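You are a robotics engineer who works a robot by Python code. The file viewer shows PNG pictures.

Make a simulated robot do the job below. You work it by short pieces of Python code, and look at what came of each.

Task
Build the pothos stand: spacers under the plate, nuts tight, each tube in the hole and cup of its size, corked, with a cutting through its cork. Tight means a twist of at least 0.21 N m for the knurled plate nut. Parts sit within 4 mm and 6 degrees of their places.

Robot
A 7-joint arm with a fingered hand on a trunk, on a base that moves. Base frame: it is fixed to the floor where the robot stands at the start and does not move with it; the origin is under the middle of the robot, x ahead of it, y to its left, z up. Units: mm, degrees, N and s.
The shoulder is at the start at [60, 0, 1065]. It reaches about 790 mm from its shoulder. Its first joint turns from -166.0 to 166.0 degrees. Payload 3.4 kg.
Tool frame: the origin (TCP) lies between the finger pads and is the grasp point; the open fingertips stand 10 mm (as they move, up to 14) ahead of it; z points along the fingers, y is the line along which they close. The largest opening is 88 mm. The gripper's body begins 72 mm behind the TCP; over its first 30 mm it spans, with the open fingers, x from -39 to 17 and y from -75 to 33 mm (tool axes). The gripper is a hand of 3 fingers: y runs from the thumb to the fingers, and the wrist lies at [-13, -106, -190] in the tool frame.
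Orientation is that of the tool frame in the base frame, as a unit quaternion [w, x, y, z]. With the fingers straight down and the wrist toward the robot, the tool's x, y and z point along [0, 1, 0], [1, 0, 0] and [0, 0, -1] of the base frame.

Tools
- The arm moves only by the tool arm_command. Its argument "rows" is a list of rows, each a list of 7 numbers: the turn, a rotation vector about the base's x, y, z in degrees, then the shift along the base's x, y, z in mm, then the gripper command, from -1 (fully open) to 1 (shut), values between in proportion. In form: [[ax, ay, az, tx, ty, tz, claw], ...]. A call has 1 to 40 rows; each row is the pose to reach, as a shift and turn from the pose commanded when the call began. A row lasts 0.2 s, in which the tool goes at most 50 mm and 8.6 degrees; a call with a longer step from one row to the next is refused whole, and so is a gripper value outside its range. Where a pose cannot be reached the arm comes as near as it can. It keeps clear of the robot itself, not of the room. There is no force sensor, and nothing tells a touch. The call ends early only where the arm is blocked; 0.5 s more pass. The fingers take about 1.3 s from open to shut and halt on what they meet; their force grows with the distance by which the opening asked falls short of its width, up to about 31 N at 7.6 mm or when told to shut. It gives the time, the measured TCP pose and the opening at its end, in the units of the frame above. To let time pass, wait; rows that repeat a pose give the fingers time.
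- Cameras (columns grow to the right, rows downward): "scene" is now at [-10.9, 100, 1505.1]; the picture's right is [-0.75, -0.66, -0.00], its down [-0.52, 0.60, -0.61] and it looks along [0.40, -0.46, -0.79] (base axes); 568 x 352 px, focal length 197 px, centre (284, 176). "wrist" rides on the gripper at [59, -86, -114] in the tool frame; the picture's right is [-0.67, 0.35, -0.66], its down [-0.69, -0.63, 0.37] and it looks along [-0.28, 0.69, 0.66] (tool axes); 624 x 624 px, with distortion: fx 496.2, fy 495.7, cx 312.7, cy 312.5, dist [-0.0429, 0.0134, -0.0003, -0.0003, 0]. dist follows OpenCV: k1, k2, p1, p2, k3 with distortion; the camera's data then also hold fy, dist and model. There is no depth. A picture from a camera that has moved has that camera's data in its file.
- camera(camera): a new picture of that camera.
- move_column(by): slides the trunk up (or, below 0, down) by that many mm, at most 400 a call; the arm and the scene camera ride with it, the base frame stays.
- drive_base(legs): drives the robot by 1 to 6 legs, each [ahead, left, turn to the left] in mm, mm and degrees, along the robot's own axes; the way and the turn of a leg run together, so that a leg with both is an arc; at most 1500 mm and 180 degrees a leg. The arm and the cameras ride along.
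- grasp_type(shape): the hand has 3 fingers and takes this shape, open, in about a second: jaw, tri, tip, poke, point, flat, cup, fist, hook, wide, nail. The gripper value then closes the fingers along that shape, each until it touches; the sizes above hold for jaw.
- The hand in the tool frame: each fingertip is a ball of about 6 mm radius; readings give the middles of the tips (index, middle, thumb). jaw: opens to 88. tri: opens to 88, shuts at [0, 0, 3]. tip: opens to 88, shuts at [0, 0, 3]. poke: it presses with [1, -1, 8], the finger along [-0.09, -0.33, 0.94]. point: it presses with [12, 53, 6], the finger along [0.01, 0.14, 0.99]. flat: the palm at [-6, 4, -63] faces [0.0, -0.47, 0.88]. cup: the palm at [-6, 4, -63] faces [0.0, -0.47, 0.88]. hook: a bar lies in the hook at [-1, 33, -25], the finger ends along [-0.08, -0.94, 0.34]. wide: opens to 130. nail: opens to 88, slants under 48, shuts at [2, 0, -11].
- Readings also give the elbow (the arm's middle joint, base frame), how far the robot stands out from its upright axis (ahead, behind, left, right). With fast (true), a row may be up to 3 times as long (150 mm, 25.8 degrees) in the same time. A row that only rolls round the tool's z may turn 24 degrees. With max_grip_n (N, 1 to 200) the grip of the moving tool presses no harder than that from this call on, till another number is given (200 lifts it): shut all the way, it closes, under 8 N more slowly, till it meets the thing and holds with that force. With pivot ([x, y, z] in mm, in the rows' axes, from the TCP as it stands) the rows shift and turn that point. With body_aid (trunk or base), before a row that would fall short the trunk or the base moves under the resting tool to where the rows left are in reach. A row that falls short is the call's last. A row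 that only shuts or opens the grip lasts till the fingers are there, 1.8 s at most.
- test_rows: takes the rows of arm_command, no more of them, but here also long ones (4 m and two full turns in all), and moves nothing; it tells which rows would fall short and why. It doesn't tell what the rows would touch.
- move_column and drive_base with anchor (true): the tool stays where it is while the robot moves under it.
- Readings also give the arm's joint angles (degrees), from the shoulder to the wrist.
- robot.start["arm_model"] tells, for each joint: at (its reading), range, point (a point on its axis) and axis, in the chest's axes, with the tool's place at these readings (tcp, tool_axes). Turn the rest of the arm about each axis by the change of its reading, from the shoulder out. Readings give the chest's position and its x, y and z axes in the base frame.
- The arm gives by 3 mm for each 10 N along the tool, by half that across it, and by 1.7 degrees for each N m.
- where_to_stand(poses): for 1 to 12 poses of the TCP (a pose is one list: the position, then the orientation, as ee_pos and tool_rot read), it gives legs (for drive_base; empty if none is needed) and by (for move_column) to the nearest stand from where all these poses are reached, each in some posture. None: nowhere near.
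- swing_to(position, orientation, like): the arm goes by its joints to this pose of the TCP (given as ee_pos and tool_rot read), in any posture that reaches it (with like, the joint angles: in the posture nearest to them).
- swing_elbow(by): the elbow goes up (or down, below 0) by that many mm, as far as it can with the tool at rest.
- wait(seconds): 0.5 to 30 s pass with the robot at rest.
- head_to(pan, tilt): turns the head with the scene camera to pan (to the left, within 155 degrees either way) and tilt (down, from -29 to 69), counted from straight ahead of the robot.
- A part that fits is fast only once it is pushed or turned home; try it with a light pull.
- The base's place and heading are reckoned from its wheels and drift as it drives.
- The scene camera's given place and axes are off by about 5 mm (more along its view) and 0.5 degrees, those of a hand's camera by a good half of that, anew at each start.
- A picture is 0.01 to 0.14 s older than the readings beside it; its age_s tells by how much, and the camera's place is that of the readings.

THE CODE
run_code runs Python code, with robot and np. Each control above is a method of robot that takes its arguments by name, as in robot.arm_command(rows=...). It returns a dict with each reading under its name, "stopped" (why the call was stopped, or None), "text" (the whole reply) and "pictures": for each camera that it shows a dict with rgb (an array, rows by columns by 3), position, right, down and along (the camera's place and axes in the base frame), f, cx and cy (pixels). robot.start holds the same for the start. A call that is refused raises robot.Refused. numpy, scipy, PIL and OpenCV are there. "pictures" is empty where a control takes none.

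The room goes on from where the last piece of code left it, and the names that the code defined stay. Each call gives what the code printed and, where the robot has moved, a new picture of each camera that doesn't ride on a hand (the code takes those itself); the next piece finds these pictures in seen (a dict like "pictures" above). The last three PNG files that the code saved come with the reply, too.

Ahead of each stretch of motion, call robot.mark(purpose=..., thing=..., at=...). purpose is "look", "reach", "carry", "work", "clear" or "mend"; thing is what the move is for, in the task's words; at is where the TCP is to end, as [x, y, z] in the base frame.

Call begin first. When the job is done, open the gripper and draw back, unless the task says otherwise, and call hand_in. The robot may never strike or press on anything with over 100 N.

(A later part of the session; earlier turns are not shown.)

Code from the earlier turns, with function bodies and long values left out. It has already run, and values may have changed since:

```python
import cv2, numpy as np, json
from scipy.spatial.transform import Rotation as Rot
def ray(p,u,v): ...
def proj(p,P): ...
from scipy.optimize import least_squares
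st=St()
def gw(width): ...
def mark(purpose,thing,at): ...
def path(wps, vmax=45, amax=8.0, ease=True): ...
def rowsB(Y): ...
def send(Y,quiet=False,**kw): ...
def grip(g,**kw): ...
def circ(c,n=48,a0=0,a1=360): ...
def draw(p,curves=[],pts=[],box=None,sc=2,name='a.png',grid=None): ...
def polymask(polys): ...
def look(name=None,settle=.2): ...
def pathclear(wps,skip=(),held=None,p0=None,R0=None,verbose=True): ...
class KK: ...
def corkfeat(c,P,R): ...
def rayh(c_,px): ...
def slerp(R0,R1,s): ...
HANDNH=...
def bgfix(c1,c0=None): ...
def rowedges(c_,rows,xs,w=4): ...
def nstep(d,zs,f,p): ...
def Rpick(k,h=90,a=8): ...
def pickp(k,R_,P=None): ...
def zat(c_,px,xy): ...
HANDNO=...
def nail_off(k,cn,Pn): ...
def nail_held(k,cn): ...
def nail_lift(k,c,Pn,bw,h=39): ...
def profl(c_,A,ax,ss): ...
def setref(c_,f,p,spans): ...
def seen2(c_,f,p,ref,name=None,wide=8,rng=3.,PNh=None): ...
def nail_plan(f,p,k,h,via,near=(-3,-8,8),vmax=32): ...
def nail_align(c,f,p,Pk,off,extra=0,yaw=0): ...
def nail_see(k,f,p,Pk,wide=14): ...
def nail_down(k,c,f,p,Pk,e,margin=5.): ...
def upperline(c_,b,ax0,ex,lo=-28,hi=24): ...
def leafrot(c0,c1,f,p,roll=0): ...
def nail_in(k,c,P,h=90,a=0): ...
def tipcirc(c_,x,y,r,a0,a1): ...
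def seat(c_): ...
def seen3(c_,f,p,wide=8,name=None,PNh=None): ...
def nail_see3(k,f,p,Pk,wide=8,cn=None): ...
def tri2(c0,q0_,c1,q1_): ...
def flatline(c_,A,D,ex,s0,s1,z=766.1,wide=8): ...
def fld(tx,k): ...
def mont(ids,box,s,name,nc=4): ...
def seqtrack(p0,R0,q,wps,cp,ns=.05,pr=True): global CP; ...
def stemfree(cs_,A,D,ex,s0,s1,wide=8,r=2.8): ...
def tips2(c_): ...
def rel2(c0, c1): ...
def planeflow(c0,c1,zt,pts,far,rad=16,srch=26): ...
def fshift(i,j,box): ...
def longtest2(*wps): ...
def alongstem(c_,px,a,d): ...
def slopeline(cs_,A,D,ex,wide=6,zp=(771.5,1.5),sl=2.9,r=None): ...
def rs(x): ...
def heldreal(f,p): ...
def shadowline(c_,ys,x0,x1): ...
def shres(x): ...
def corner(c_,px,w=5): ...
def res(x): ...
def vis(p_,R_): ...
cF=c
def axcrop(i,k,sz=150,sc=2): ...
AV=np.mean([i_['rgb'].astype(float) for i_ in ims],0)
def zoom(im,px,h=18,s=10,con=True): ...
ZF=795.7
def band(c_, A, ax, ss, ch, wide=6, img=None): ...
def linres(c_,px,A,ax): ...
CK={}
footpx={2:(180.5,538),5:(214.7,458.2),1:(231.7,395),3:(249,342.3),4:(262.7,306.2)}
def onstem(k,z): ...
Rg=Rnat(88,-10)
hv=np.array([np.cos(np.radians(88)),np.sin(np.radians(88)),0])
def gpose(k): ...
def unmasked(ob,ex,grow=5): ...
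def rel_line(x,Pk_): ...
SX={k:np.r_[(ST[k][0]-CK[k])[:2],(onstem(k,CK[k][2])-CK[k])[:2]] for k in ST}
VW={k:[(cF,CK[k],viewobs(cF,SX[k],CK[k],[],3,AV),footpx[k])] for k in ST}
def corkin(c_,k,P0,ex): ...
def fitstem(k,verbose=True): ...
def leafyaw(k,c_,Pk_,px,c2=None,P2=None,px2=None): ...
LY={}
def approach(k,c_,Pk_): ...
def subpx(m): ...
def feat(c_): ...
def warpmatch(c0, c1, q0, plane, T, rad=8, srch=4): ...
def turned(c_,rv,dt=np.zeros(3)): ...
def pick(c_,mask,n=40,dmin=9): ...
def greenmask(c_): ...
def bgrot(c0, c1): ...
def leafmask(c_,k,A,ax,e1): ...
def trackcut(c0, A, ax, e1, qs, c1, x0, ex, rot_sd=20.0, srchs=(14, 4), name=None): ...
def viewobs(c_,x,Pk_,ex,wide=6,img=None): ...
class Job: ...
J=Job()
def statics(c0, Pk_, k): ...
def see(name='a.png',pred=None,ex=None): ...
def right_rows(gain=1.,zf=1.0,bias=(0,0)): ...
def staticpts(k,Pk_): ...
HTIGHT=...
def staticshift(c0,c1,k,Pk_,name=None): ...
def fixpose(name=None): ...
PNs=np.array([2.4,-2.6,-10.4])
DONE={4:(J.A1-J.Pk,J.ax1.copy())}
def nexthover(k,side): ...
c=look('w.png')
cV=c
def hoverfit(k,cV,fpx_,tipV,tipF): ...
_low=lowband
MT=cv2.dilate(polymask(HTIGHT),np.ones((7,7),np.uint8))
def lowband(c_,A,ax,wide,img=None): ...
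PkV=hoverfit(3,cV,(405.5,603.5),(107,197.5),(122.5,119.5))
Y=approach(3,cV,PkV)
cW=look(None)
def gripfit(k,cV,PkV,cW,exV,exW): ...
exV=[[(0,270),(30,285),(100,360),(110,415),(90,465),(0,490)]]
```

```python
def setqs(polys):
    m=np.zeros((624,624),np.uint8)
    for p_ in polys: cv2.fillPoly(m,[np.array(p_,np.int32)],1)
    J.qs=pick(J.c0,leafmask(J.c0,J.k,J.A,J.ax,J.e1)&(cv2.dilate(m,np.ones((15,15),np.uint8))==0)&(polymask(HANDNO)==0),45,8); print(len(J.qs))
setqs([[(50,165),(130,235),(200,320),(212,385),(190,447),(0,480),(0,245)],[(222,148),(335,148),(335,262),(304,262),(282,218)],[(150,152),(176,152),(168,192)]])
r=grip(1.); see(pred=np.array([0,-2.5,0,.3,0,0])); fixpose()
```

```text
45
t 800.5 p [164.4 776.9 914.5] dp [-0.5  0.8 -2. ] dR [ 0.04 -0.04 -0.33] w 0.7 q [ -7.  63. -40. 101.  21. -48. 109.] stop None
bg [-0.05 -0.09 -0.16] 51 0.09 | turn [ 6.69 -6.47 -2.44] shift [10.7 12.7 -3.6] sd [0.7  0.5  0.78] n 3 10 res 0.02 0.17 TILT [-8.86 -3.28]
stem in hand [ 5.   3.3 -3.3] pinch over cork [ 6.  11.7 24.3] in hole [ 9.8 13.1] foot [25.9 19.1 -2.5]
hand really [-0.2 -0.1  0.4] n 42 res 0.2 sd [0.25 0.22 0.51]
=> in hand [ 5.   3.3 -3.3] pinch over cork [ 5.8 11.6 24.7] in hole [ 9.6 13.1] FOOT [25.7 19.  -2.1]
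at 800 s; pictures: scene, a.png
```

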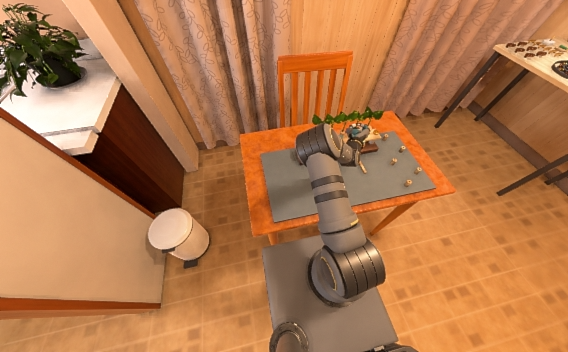

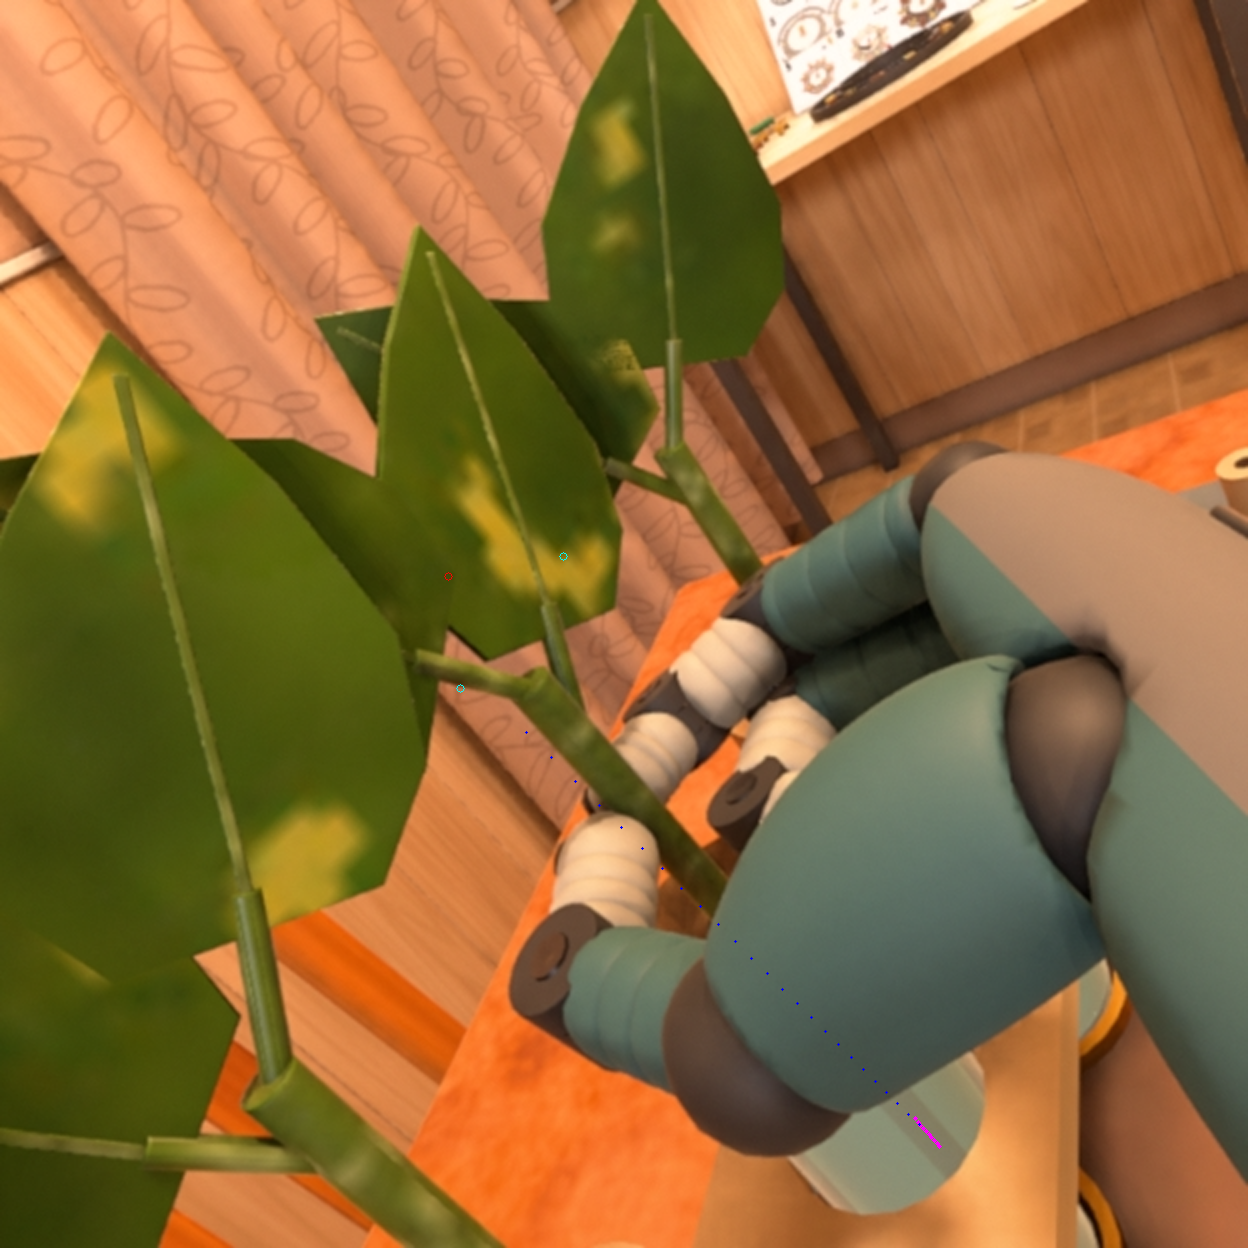

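```python
def manual(P0,P1,cb):
    nrm=np.cross(J.ax,J.e1); C=J.A+J.ax*100.5; X=[]
    for a in P0: o,d=ray(J.c0,*a); X.append(o+d*((J.A-o)@nrm)/(d@nrm))
    X=np.array(X); so=least_squares(lambda x:np.r_[(proj(cb,C+x[3:]+Rot.from_rotvec(np.radians(x[:3])).apply(X-C))-np.array(P1)).ravel(),x[3:]/1.],np.zeros(6)); print('manual',so.x.round(1),np.abs(so.fun).max().round(1)); return so.x
def retrack(x0,ex=None,name='a.png'):
    cb=J.c1; J.x,J.A1,J.ax1=trackcut(J.c0,J.A,J.ax,J.e1,J.qs,cb,x0,HANDNH if ex is None else ex,srchs=(6,4),name=name)
    G=J.A1+J.ax1*((cb['t']+cb['Rt']@PNs-J.A1)@J.ax1); H=J.A1+J.ax1*(J.Pk[2]-J.A1[2])/J.ax1[2]
    print('=> in hand',(cb['Rt'].T@(G-cb['t'])).round(1),'pinch over cork',(G-J.Pk).round(1),'in hole',(H-J.Pk)[:2].round(1),'FOOT',(J.A1-J.Pk-[0,0,ZF-896.2]).round(1))
x0=manual([(192,126),(170,248),(298,277),(294,311),(227,337),(251,350),(260,310)],[(209,112),(189,238),(311,263),(307,304),(244,329),(267,342),(274,302)],J.c1); retrack(x0)
```

```text
manual [ 2.9 -1.8 -0.2  2.9 -1.3  0.4] 4.6
turn [ 2.53 -0.25  0.48] shift [ 0.8 -1.9  0.5] sd [0.14 0.13 0.19] n 45 2 res 0.15 0.13 TILT [-2.69  0.58]
=> in hand [  1.5  -2.6 -15.9] pinch over cork [-0.6 -1.1 23.4] in hole [ 0.5 -1.4] FOOT [ 5.2 -2.4  0.4]
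at 800 s; pictures: a.png
```

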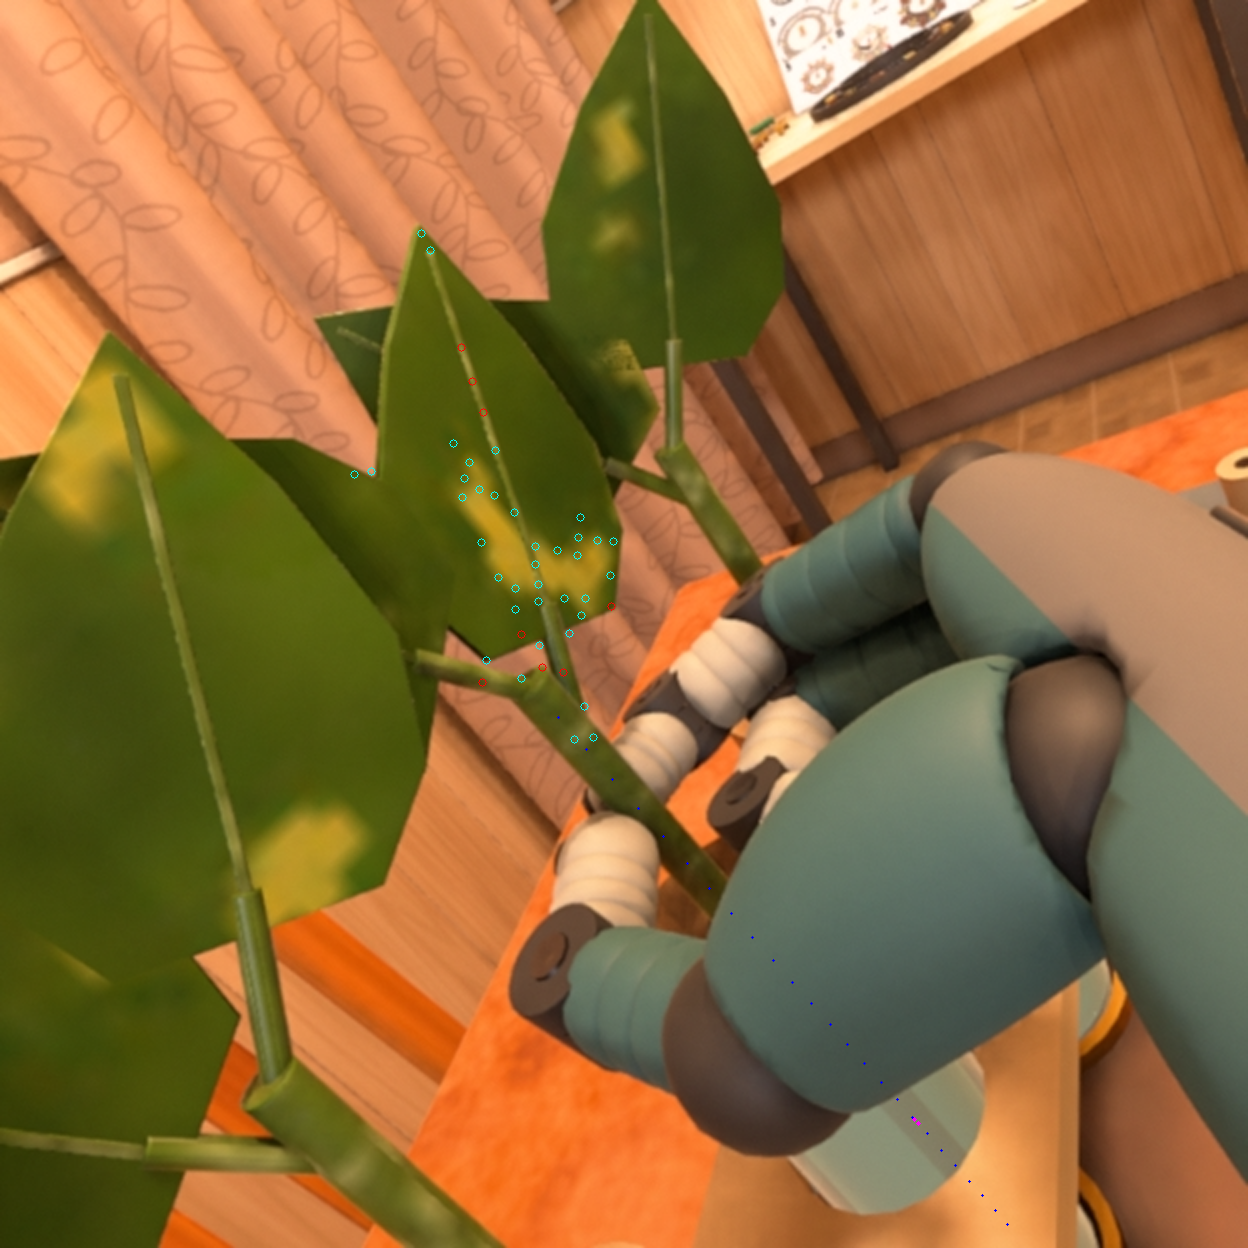

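```python
Y,xp=right_rows(zf=.6,bias=(.3,-.6)); r=send(Y); see(pred=xp); fixpose()
```

```text
rv [0.6 2.7 0. ] d [0.7 0.6 0.3] (7.6, 'k3', 'mprox') (7.6, 'k3', 'mprox')
t 801.4 p [165.6 777.1 915.4] dp [-0.   0.4 -1.4] dR [ 0.07 -0.22 -0.3 ] w 0.2 q [ -6.  62. -39. 101.  19. -47. 111.] stop None
bg [-0.03 -0.28 -0.2 ] 40 0.1 | turn [2.98 1.2  0.04] shift [ 1.4 -2.1  1.2] sd [0.14 0.12 0.19] n 45 1 res 0.12 0.55 TILT [-1.24  0.15]
stem in hand [  1.5  -2.7 -16. ] pinch over cork [ 0.6 -1.4 24.1] in hole [ 1.1 -1.5] foot [ 3.2 -1.8  0.9]
hand really [-0.4 -0.1  0.3] n 33 res 0.15 sd [0.25 0.23 0.55]
=> in hand [  1.5  -2.7 -16. ] pinch over cork [ 0.2 -1.5 24.4] in hole [ 0.7 -1.6] FOOT [ 2.9 -1.8  1.3]
at 801 s; pictures: scene, a.png
```

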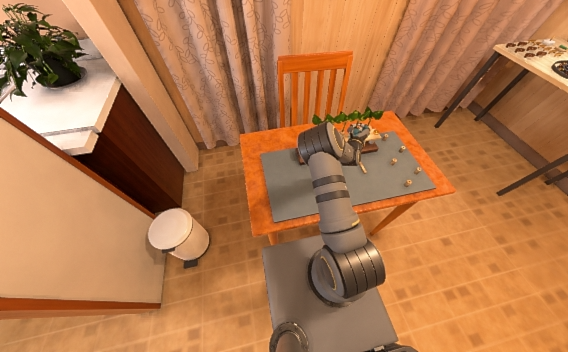

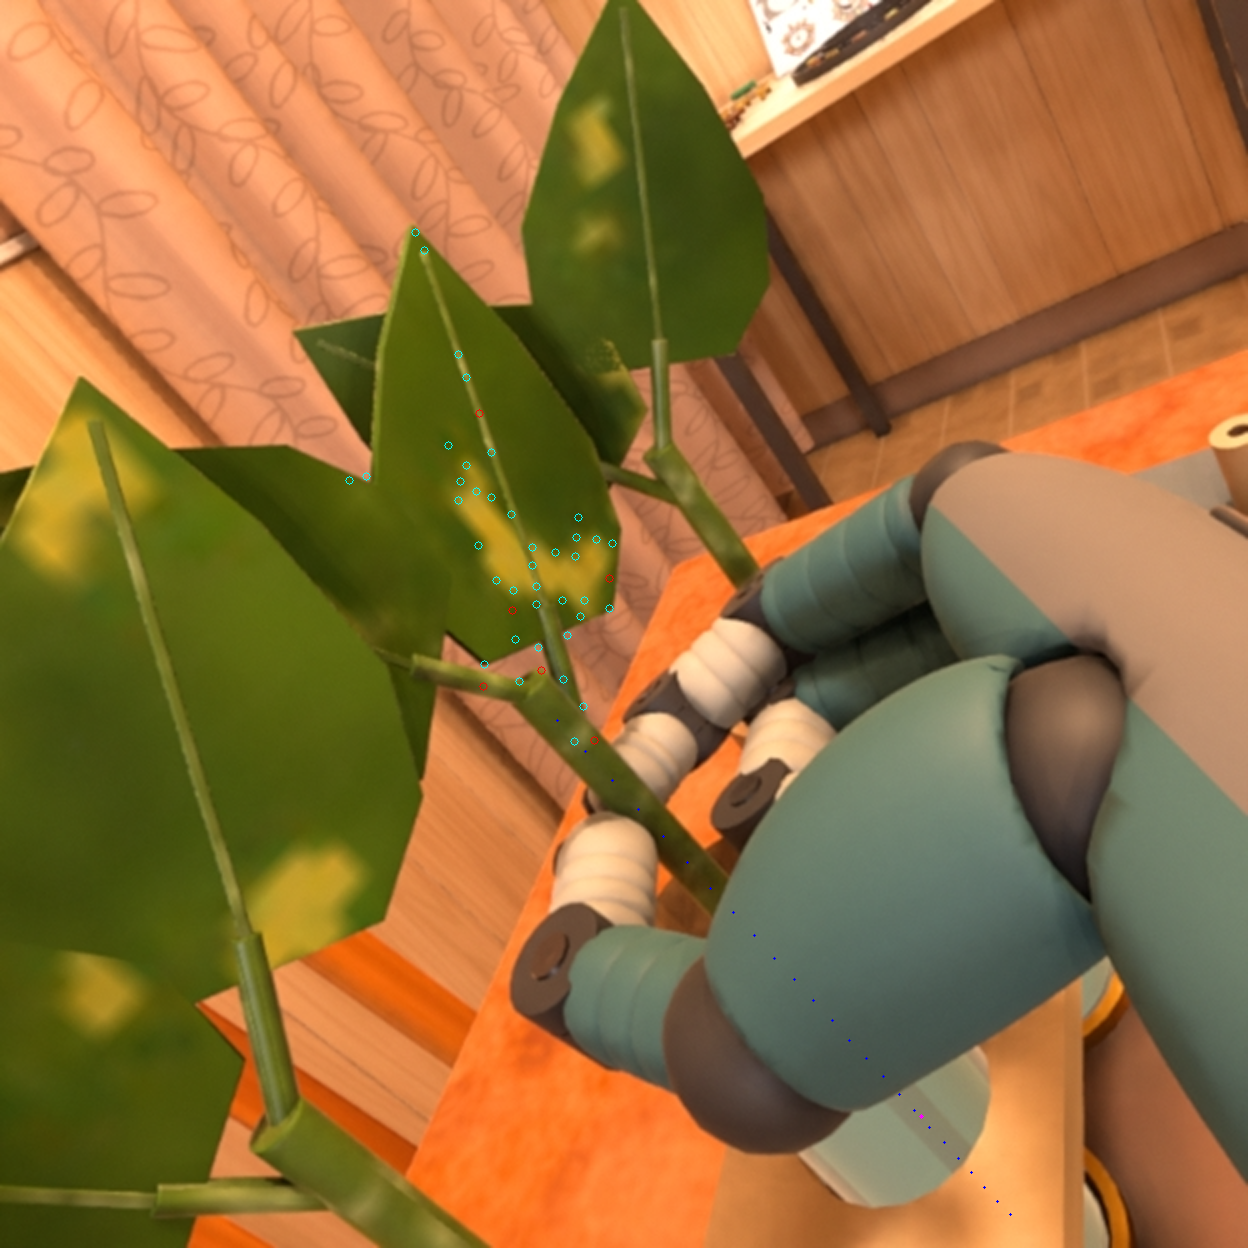

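```python
Y,xp=right_rows(gain=1.6,zf=.4,bias=(.5,-1.0)); r=send(Y); see(pred=xp); fixpose()
```

```text
rv [0.2 2.  0. ] d [ 0.5  0.5 -0.9] (6.2, 'k3', 'mmid') (6.2, 'k3', 'mmid')
t 802.2 p [166.2 778.1 914.2] dp [ 0.1  0.9 -1.7] dR [-0.03  0.14 -0.35] w 0.2 q [ -5.  60. -38. 101.  18. -46. 113.] stop None
bg [-0.17 -0.16 -0.1 ] 30 0.14 | turn [2.43 2.02 0.23] shift [ 1.6 -1.2  0.4] sd [0.15 0.16 0.24] n 44 0 res 0.17 nan TILT [-0.42  0.69]
stem in hand [  1.5  -2.8 -16.2] pinch over cork [ 1.1 -0.4 23.2] in hole [ 1.3 -0.7] foot [ 2.  -1.9  0.2]
hand really [-0.8 -0.4  0.1] n 21 res 0.21 sd [0.3  0.28 0.69]
=> in hand [  1.5  -2.8 -16.2] pinch over cork [ 0.3 -0.8 23.3] in hole [ 0.4 -1.1] FOOT [ 1.2 -2.3  0.3]
at 802 s; pictures: scene, a.png
```

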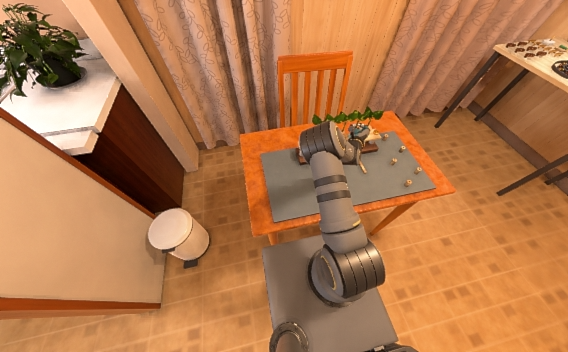

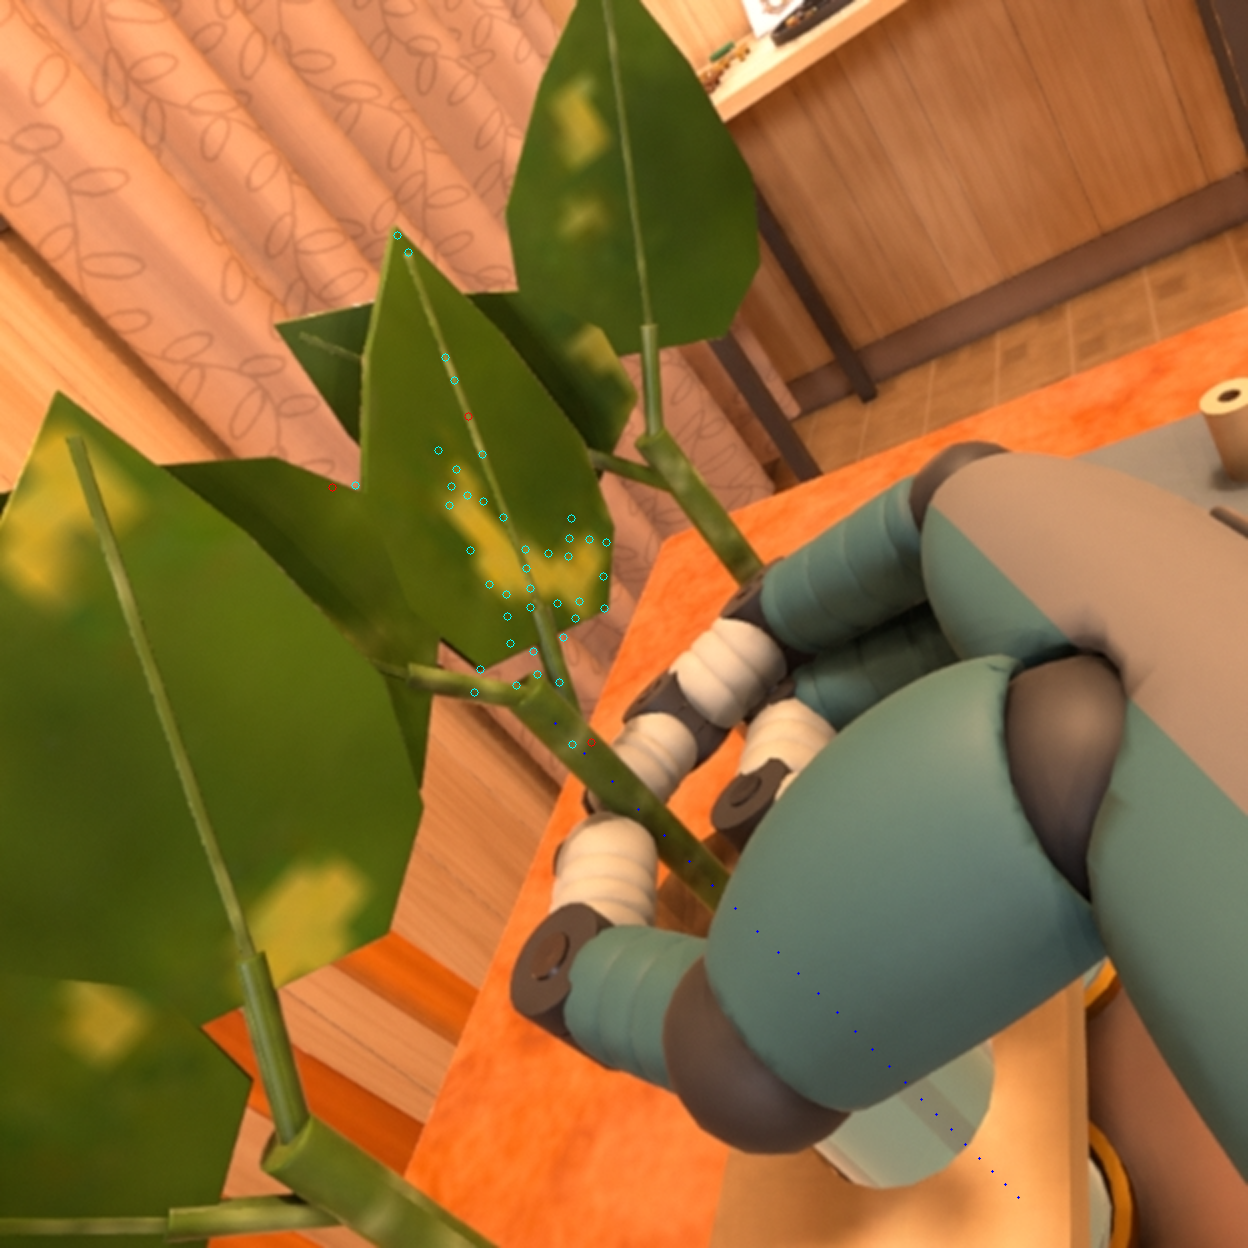

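```python
r=grip(gw(20)); see(pred=J.x,ex=HANDNO); fixpose()
```

```text
t 803.7 p [166.1 778.  914.1] dp [-0.   0.9 -1.8] dR [-0.05  0.23 -0.28] w 20.1 q [ -5.  60. -38. 102.  18. -46. 113.] stop None
bg [-0.13 -0.03 -0.1 ] 30 0.14 | turn [ 2.58  0.78 -0.03] shift [ 0.2 -1.1  0.4] sd [0.13 0.13 0.23] n 44 16 res 0.14 0.05 TILT [-1.65  0.55]
stem in hand [  1.3  -4.6 -16.1] pinch over cork [-0.8 -0.3 23.1] in hole [-0.1 -0.5] foot [ 2.8 -1.5  0.2]
hand really [-1.1 -0.6  0.3] n 23 res 0.12 sd [0.31 0.28 0.7 ]
=> in hand [  1.3  -4.6 -16.1] pinch over cork [-1.9 -0.9 23.4] in hole [-1.2 -1.1] FOOT [ 1.7 -2.1  0.5]
at 804 s; pictures: scene, a.png
```

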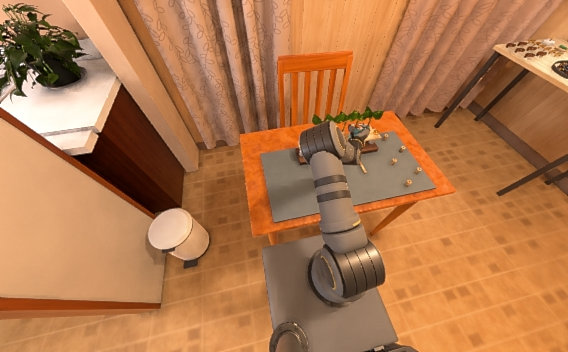

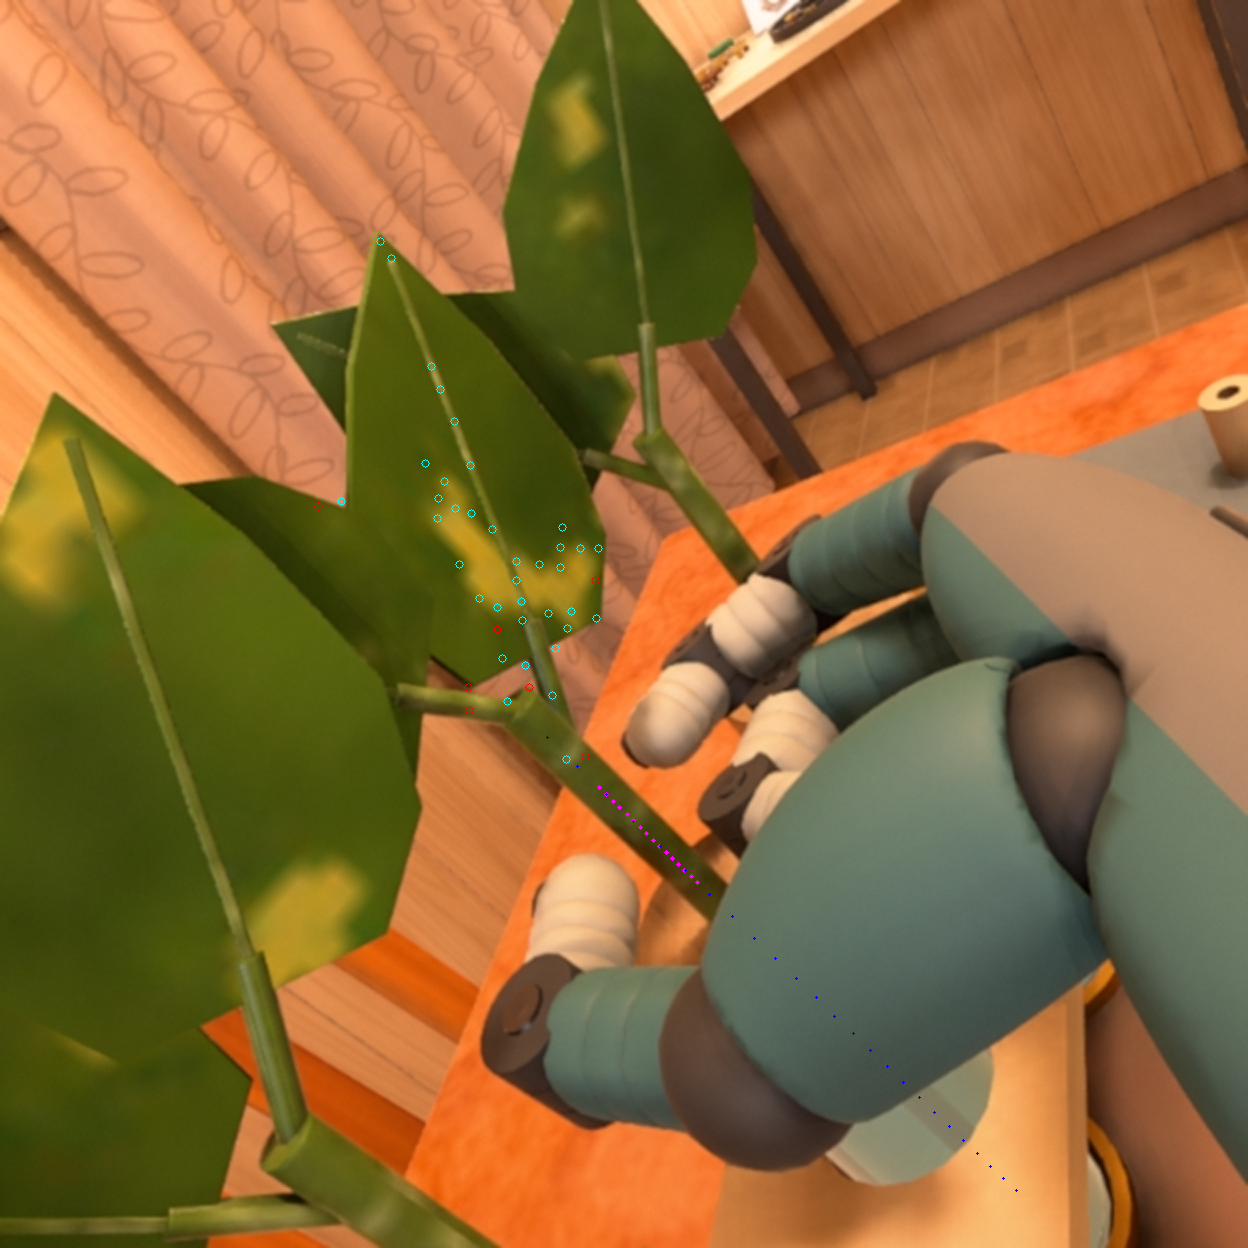

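```python
DONE[3]=(J.A1-J.Pk,J.ax1.copy()); PNs=np.array([2.6,-2.3,-9.0])
def nexthover(k,side,lat=0.):
    hp_=gpose(k)-hv*42+[0,0,2.5]; wps=[(st.p-hv*30+[lat,0,.5],st.R,st.g),((st.p+hp_)/2*[1,0,1]+[side*4,hp_[1]-10,0],slerp(st.R,Rg,.6),st.g),(hp_,Rg,st.g)]
    print(pathclear(wps,skip=('pl%d'%J.k,'k%d'%J.k))); Y=path(wps,vmax=26); Y[:,6]=st.g; assert robot.test_rows(rows=rowsB(Y))['text'].startswith('every'); return Y
Y=nexthover(1,1,lat=-3); print(Y.round(1)[:2]); mark('mend','middle cutting: set it straight',gpose(1))
r=send(Y); c=look('w.png'); cV=c
```

```text
hand (10.1, 'pl1', 'tmid', [166.0, 768.0, 916.0]) | held None
10.1
[[  0.    0.    0.   -0.8 -12.7   0.2   0.5]
 [ -0.1  -0.3   0.   -7.  -37.2   0.6   0.5]]
t 805.4 p [108.9 735.6 916.1] dp [-0.8  1.3 -1.8] dR [-0.02  0.3  -0.04] w 20.0 q [-16.  56. -39. 117.  25. -55. 107.] stop None
at 805 s; pictures: scene, w.png
```

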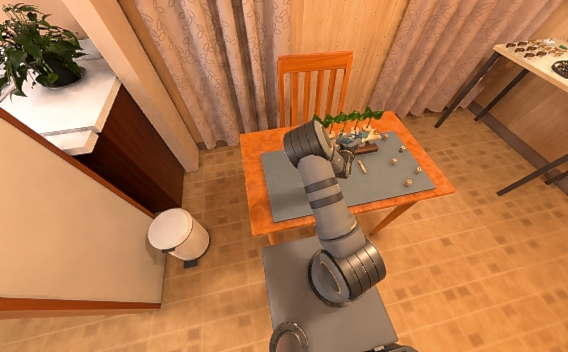

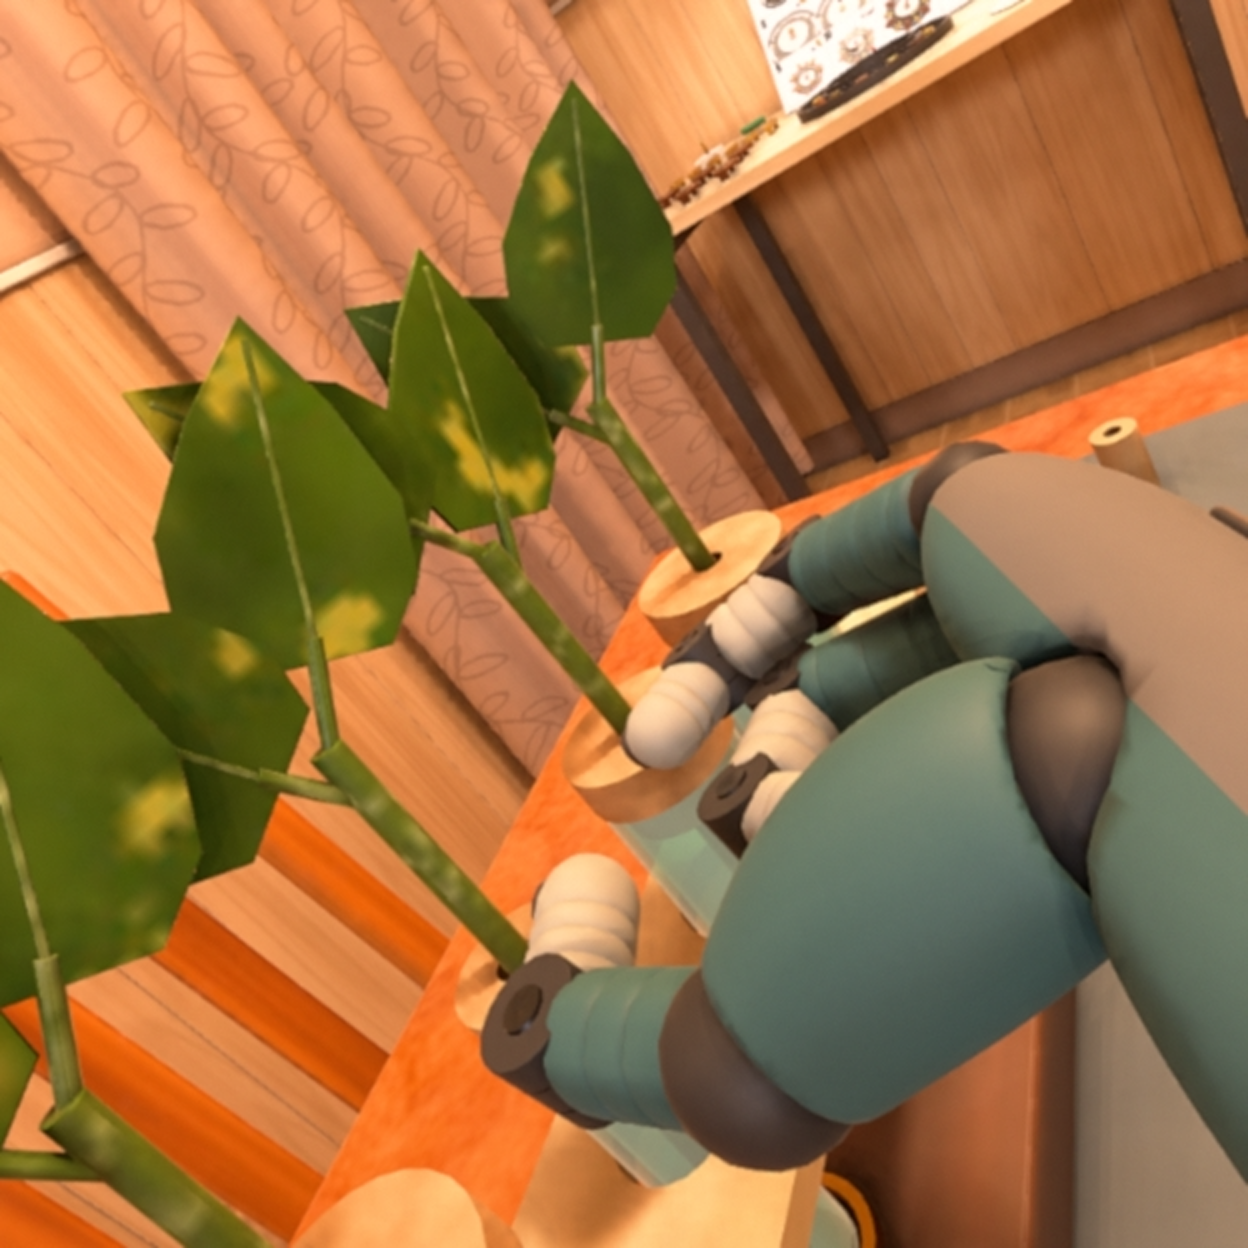

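```python
PkV=hoverfit(1,cV,None,(119,157.5),(95,122.5)); Y=approach(1,cV,PkV); print(corkin(cV,4,CK[4]+[0,-1,.5],HANDNO)[0].round(1),corkin(cV,3,CK[3]+[0,-1,.5],HANDNO)[0].round(1))
```

```text
P [105.4  763.98 896.21] yaw 0.0 tilt [-0. -0.] sd [0.4 0.7 0.5 0.4 0.4 0.6] [(0, 13, 0.06)]
1 foot [-4.7 -5.2] in hole [0.5 0.1] tilt [2.94 3.02] sd [1.04 0.88] max res 0.6 [42, 20]
foot px [405.9 634.3]
leaf point L 207.3 radius 33.1 yaw -25.3 gap 0.0
d [-0.1 38.9 -1.7] (9.3, 'k1', 'mmid')
P [220.87 761.55 896.66] yaw -0.0 tilt [-0.4 -0.1] sd [0.6 0.4 0.3 0.3 0.2 0.6] [(0, 30, 0.17), (1, 7, 0.05), (3, 3, 0.01)]
P [163.56 762.76 896.12] yaw 0.0 tilt [-0.2  0.1] sd [0.5 0.5 0.4 0.3 0.3 0.6] [(0, 21, 0.13), (2, 13, 0.06), (3, 3, 0.2)]
[220.9 761.6 896.7] [163.6 762.8 896.1]
at 805 s; pictures: a.png
```

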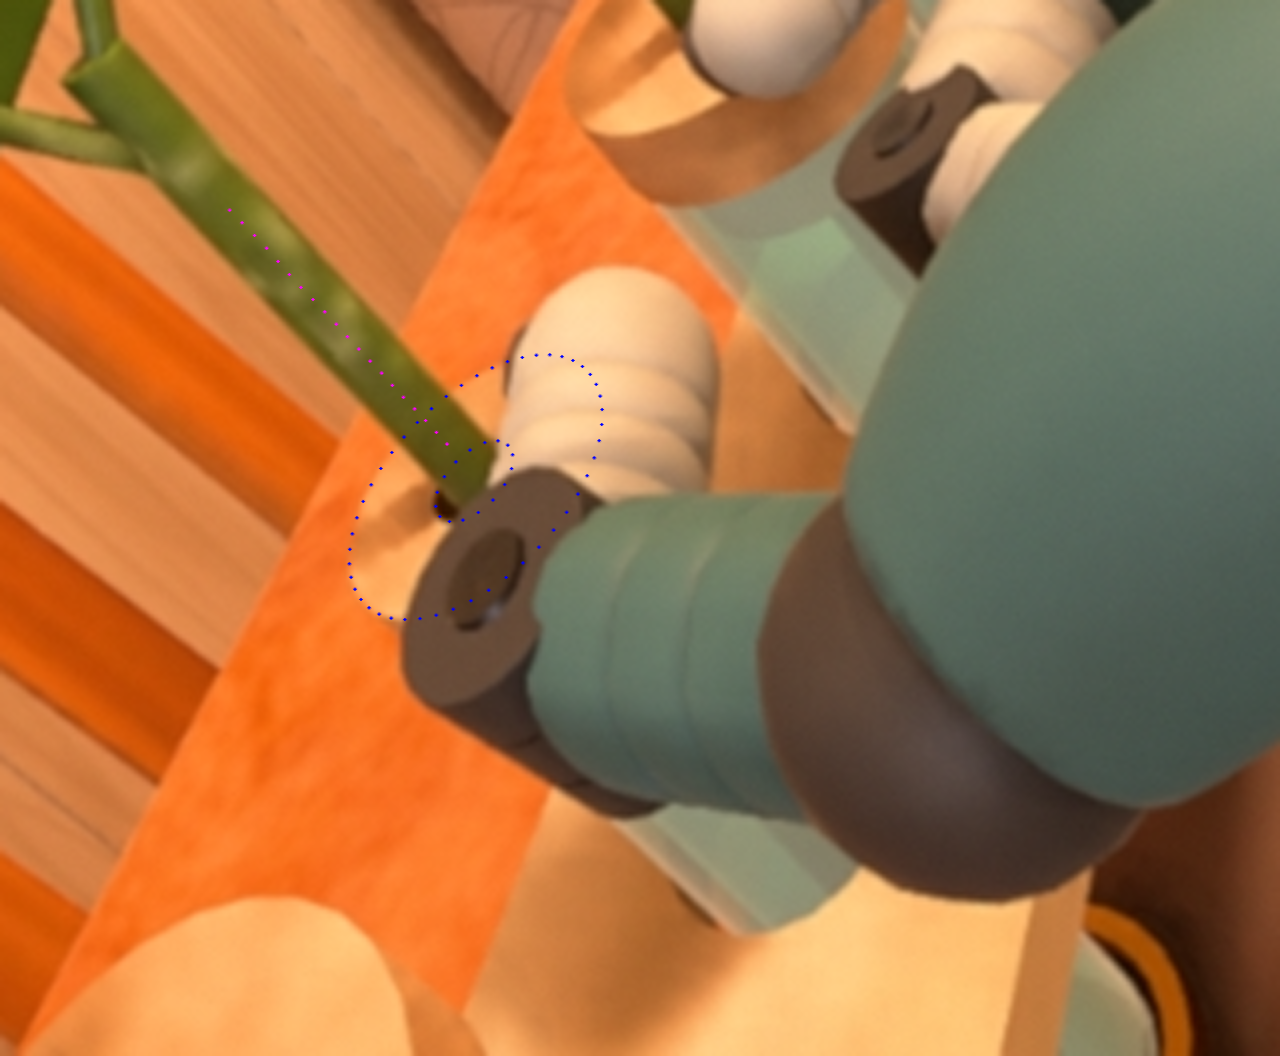

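```python
r=send(Y); cW=look(None)
gripfit(1,cV,PkV,cW,[[(0,280),(35,305),(95,370),(104,425),(88,480),(0,510)],[(150,186),(225,186),(225,290),(208,270),(195,230)],[(60,185),(100,185),(85,232)]],[])
```

```text
t 806.7 p [111.  774.9 913.6] dp [ 1.5  1.8 -2.6] dR [-0.02  0.3  -0.04] w 20.0 q [-14.  59. -38. 108.  28. -50. 103.] stop None
bg [-0.08 -0.07 -0.16] 36 0.4 | turn [-0.37  0.02  0.11] shift [1.2 0.3 0.2] sd [0.15 0.12 0.23] n 37 23 res 0.17 0.15 TILT [2.96 3.4 ]
1 foot [-4.3 -5.1] in hole [0.5 0.1] tilt [2.74 2.95] sd [0.86 0.85] max res 0.6 [42, 20, 23]
stem in hand [ 2.48 -2.19 -9.92] pinch over cork [ 1.6  1.2 22.2] 40
at 807 s; pictures: scene, a.png
```

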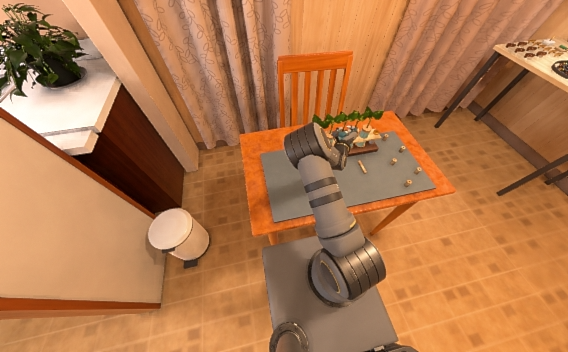

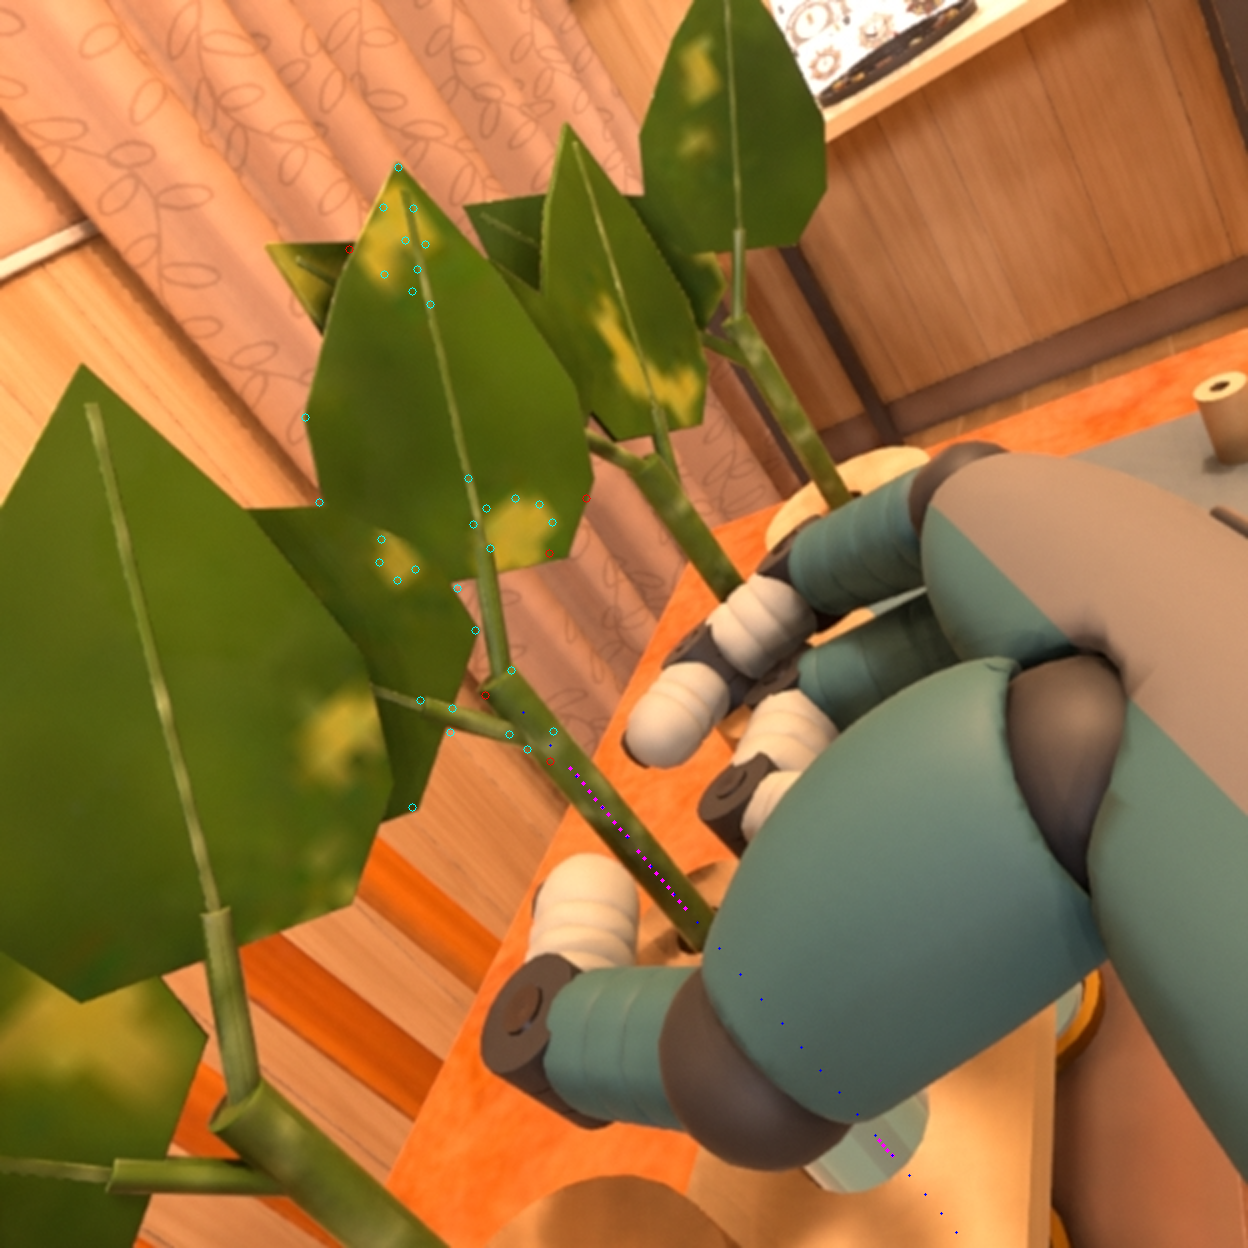

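```python
setqs([[(41,180),(125,256),(185,335),(197,395),(178,453),(0,500),(0,250)],[(245,130),(360,130),(360,260),(298,240),(288,190)],[(130,118),(180,118),(163,170)]])
def see(name='a.png',pred=None,ex=None,wide=14):
    c_=look(None); cb=bgrot(J.c0,c_); x0=J.x if pred is None else pred; ex=HANDNH if ex is None else ex
    if wide>14:
        C=J.A+J.ax*100.5; nrm=np.cross(J.ax,J.e1); mv=lambda x,X:C+x[3:]+Rot.from_rotvec(np.radians(x[:3])).apply(X-C)
        O=[r_ for r_ in (warpmatch(J.c0,cb,q,(J.A,nrm),lambda X:mv(x0,X),rad=11,srch=wide) for q in J.qs) if r_ is not None]; X=np.array([o[0] for o in O]); Q=np.array([o[1] for o in O])
        x0=least_squares(lambda x:np.r_[(proj(cb,mv(x,X))-Q).ravel()/2,x[3:]/1.5],x0,loss='cauchy').x; wide=6
    J.x,J.A1,J.ax1=trackcut(J.c0,J.A,J.ax,J.e1,J.qs,cb,x0,ex,srchs=(wide,4),name=name); J.c1=cb
r=grip(1.); see(pred=np.zeros(6),wide=26); fixpose()
```

```text
45
t 808.4 p [110.8 775.  913.6] dp [ 1.2  1.8 -2.6] dR [-0.02  0.3  -0.04] w 1.4 q [-14.  59. -38. 108.  28. -50. 103.] stop None
bg [-0.06 -0.06 -0.14] 52 0.1 | turn [-0.04 -4.73 -1.68] shift [0.7 0.7 0.4] sd [0.24 0.2  0.44] n 36 2 res 0.14 0.15 TILT [-1.9   2.98]
hand really [-0.2 -0.1  0. ] n 28 res 0.04 sd [0.13 0.12 0.23]
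=> in hand [ 2.5 -3.2 -9.3] pinch over cork [ 0.3  1.9 22.2] in hole [1.  0.7] FOOT [ 4.4 -4.5  0.4]
at 808 s; pictures: scene, a.png
```

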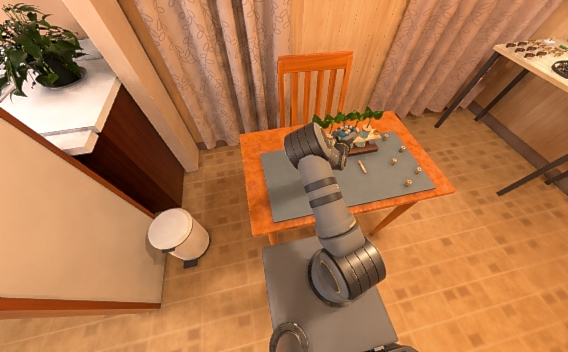

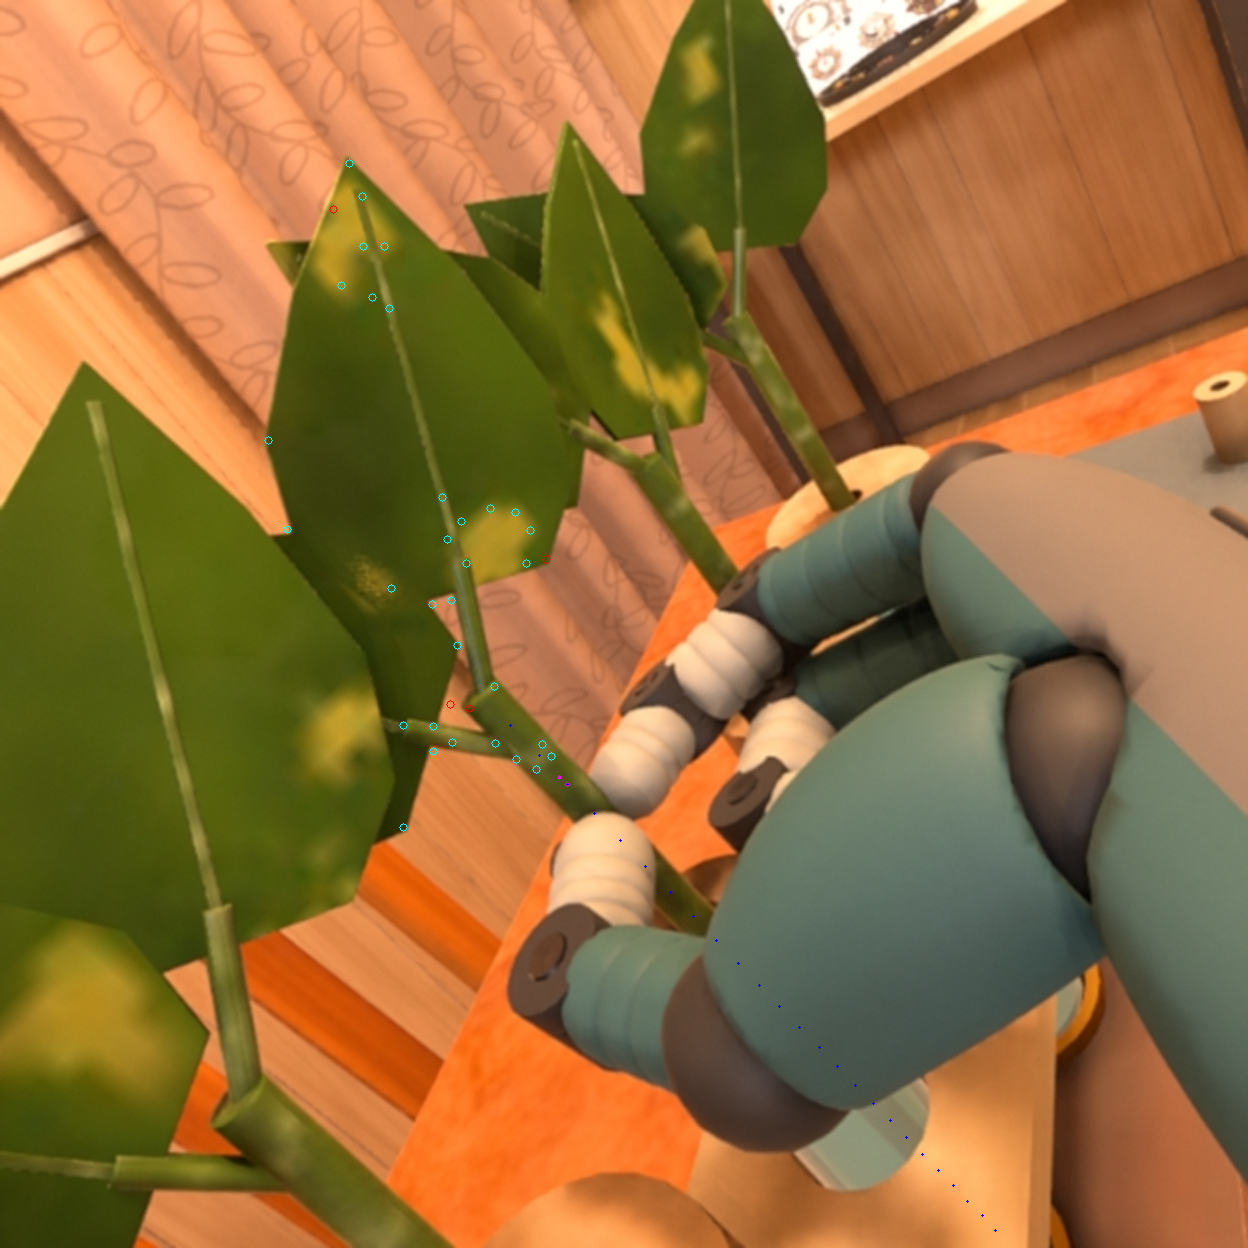

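```python
Y,xp=right_rows(gain=1.15,zf=.7); r=send(Y); see(pred=xp); fixpose()
```

```text
rv [3.4 2.2 0. ] d [-0.3 -1.8  0.7] (8.7, 'k1', 'mmid') (8.7, 'k1', 'mmid')
t 809.6 p [111.2 773.7 915.4] dp [ 2.   2.4 -1.5] dR [ 0.21  0.17 -0.42] w 1.1 q [-13.  59. -36. 108.  29. -52. 106.] stop None
bg [-0.09 -0.09 -0.29] 51 0.16 | turn [ 3.67 -1.86 -2.62] shift [-0.2  0.1  1.3] sd [0.28 0.24 0.46] n 36 4 res 0.2 0.19 TILT [ 0.93 -0.8 ]
hand really [-0.1  0.7 -0.7] n 17 res 0.25 sd [0.23 0.27 0.49]
=> in hand [ 2.6 -3.1 -9.1] pinch over cork [ 0.6  0.6 22.7] in hole [0.3 0.9] FOOT [-1.4  2.3  0.4]
at 810 s; pictures: scene, a.png
```

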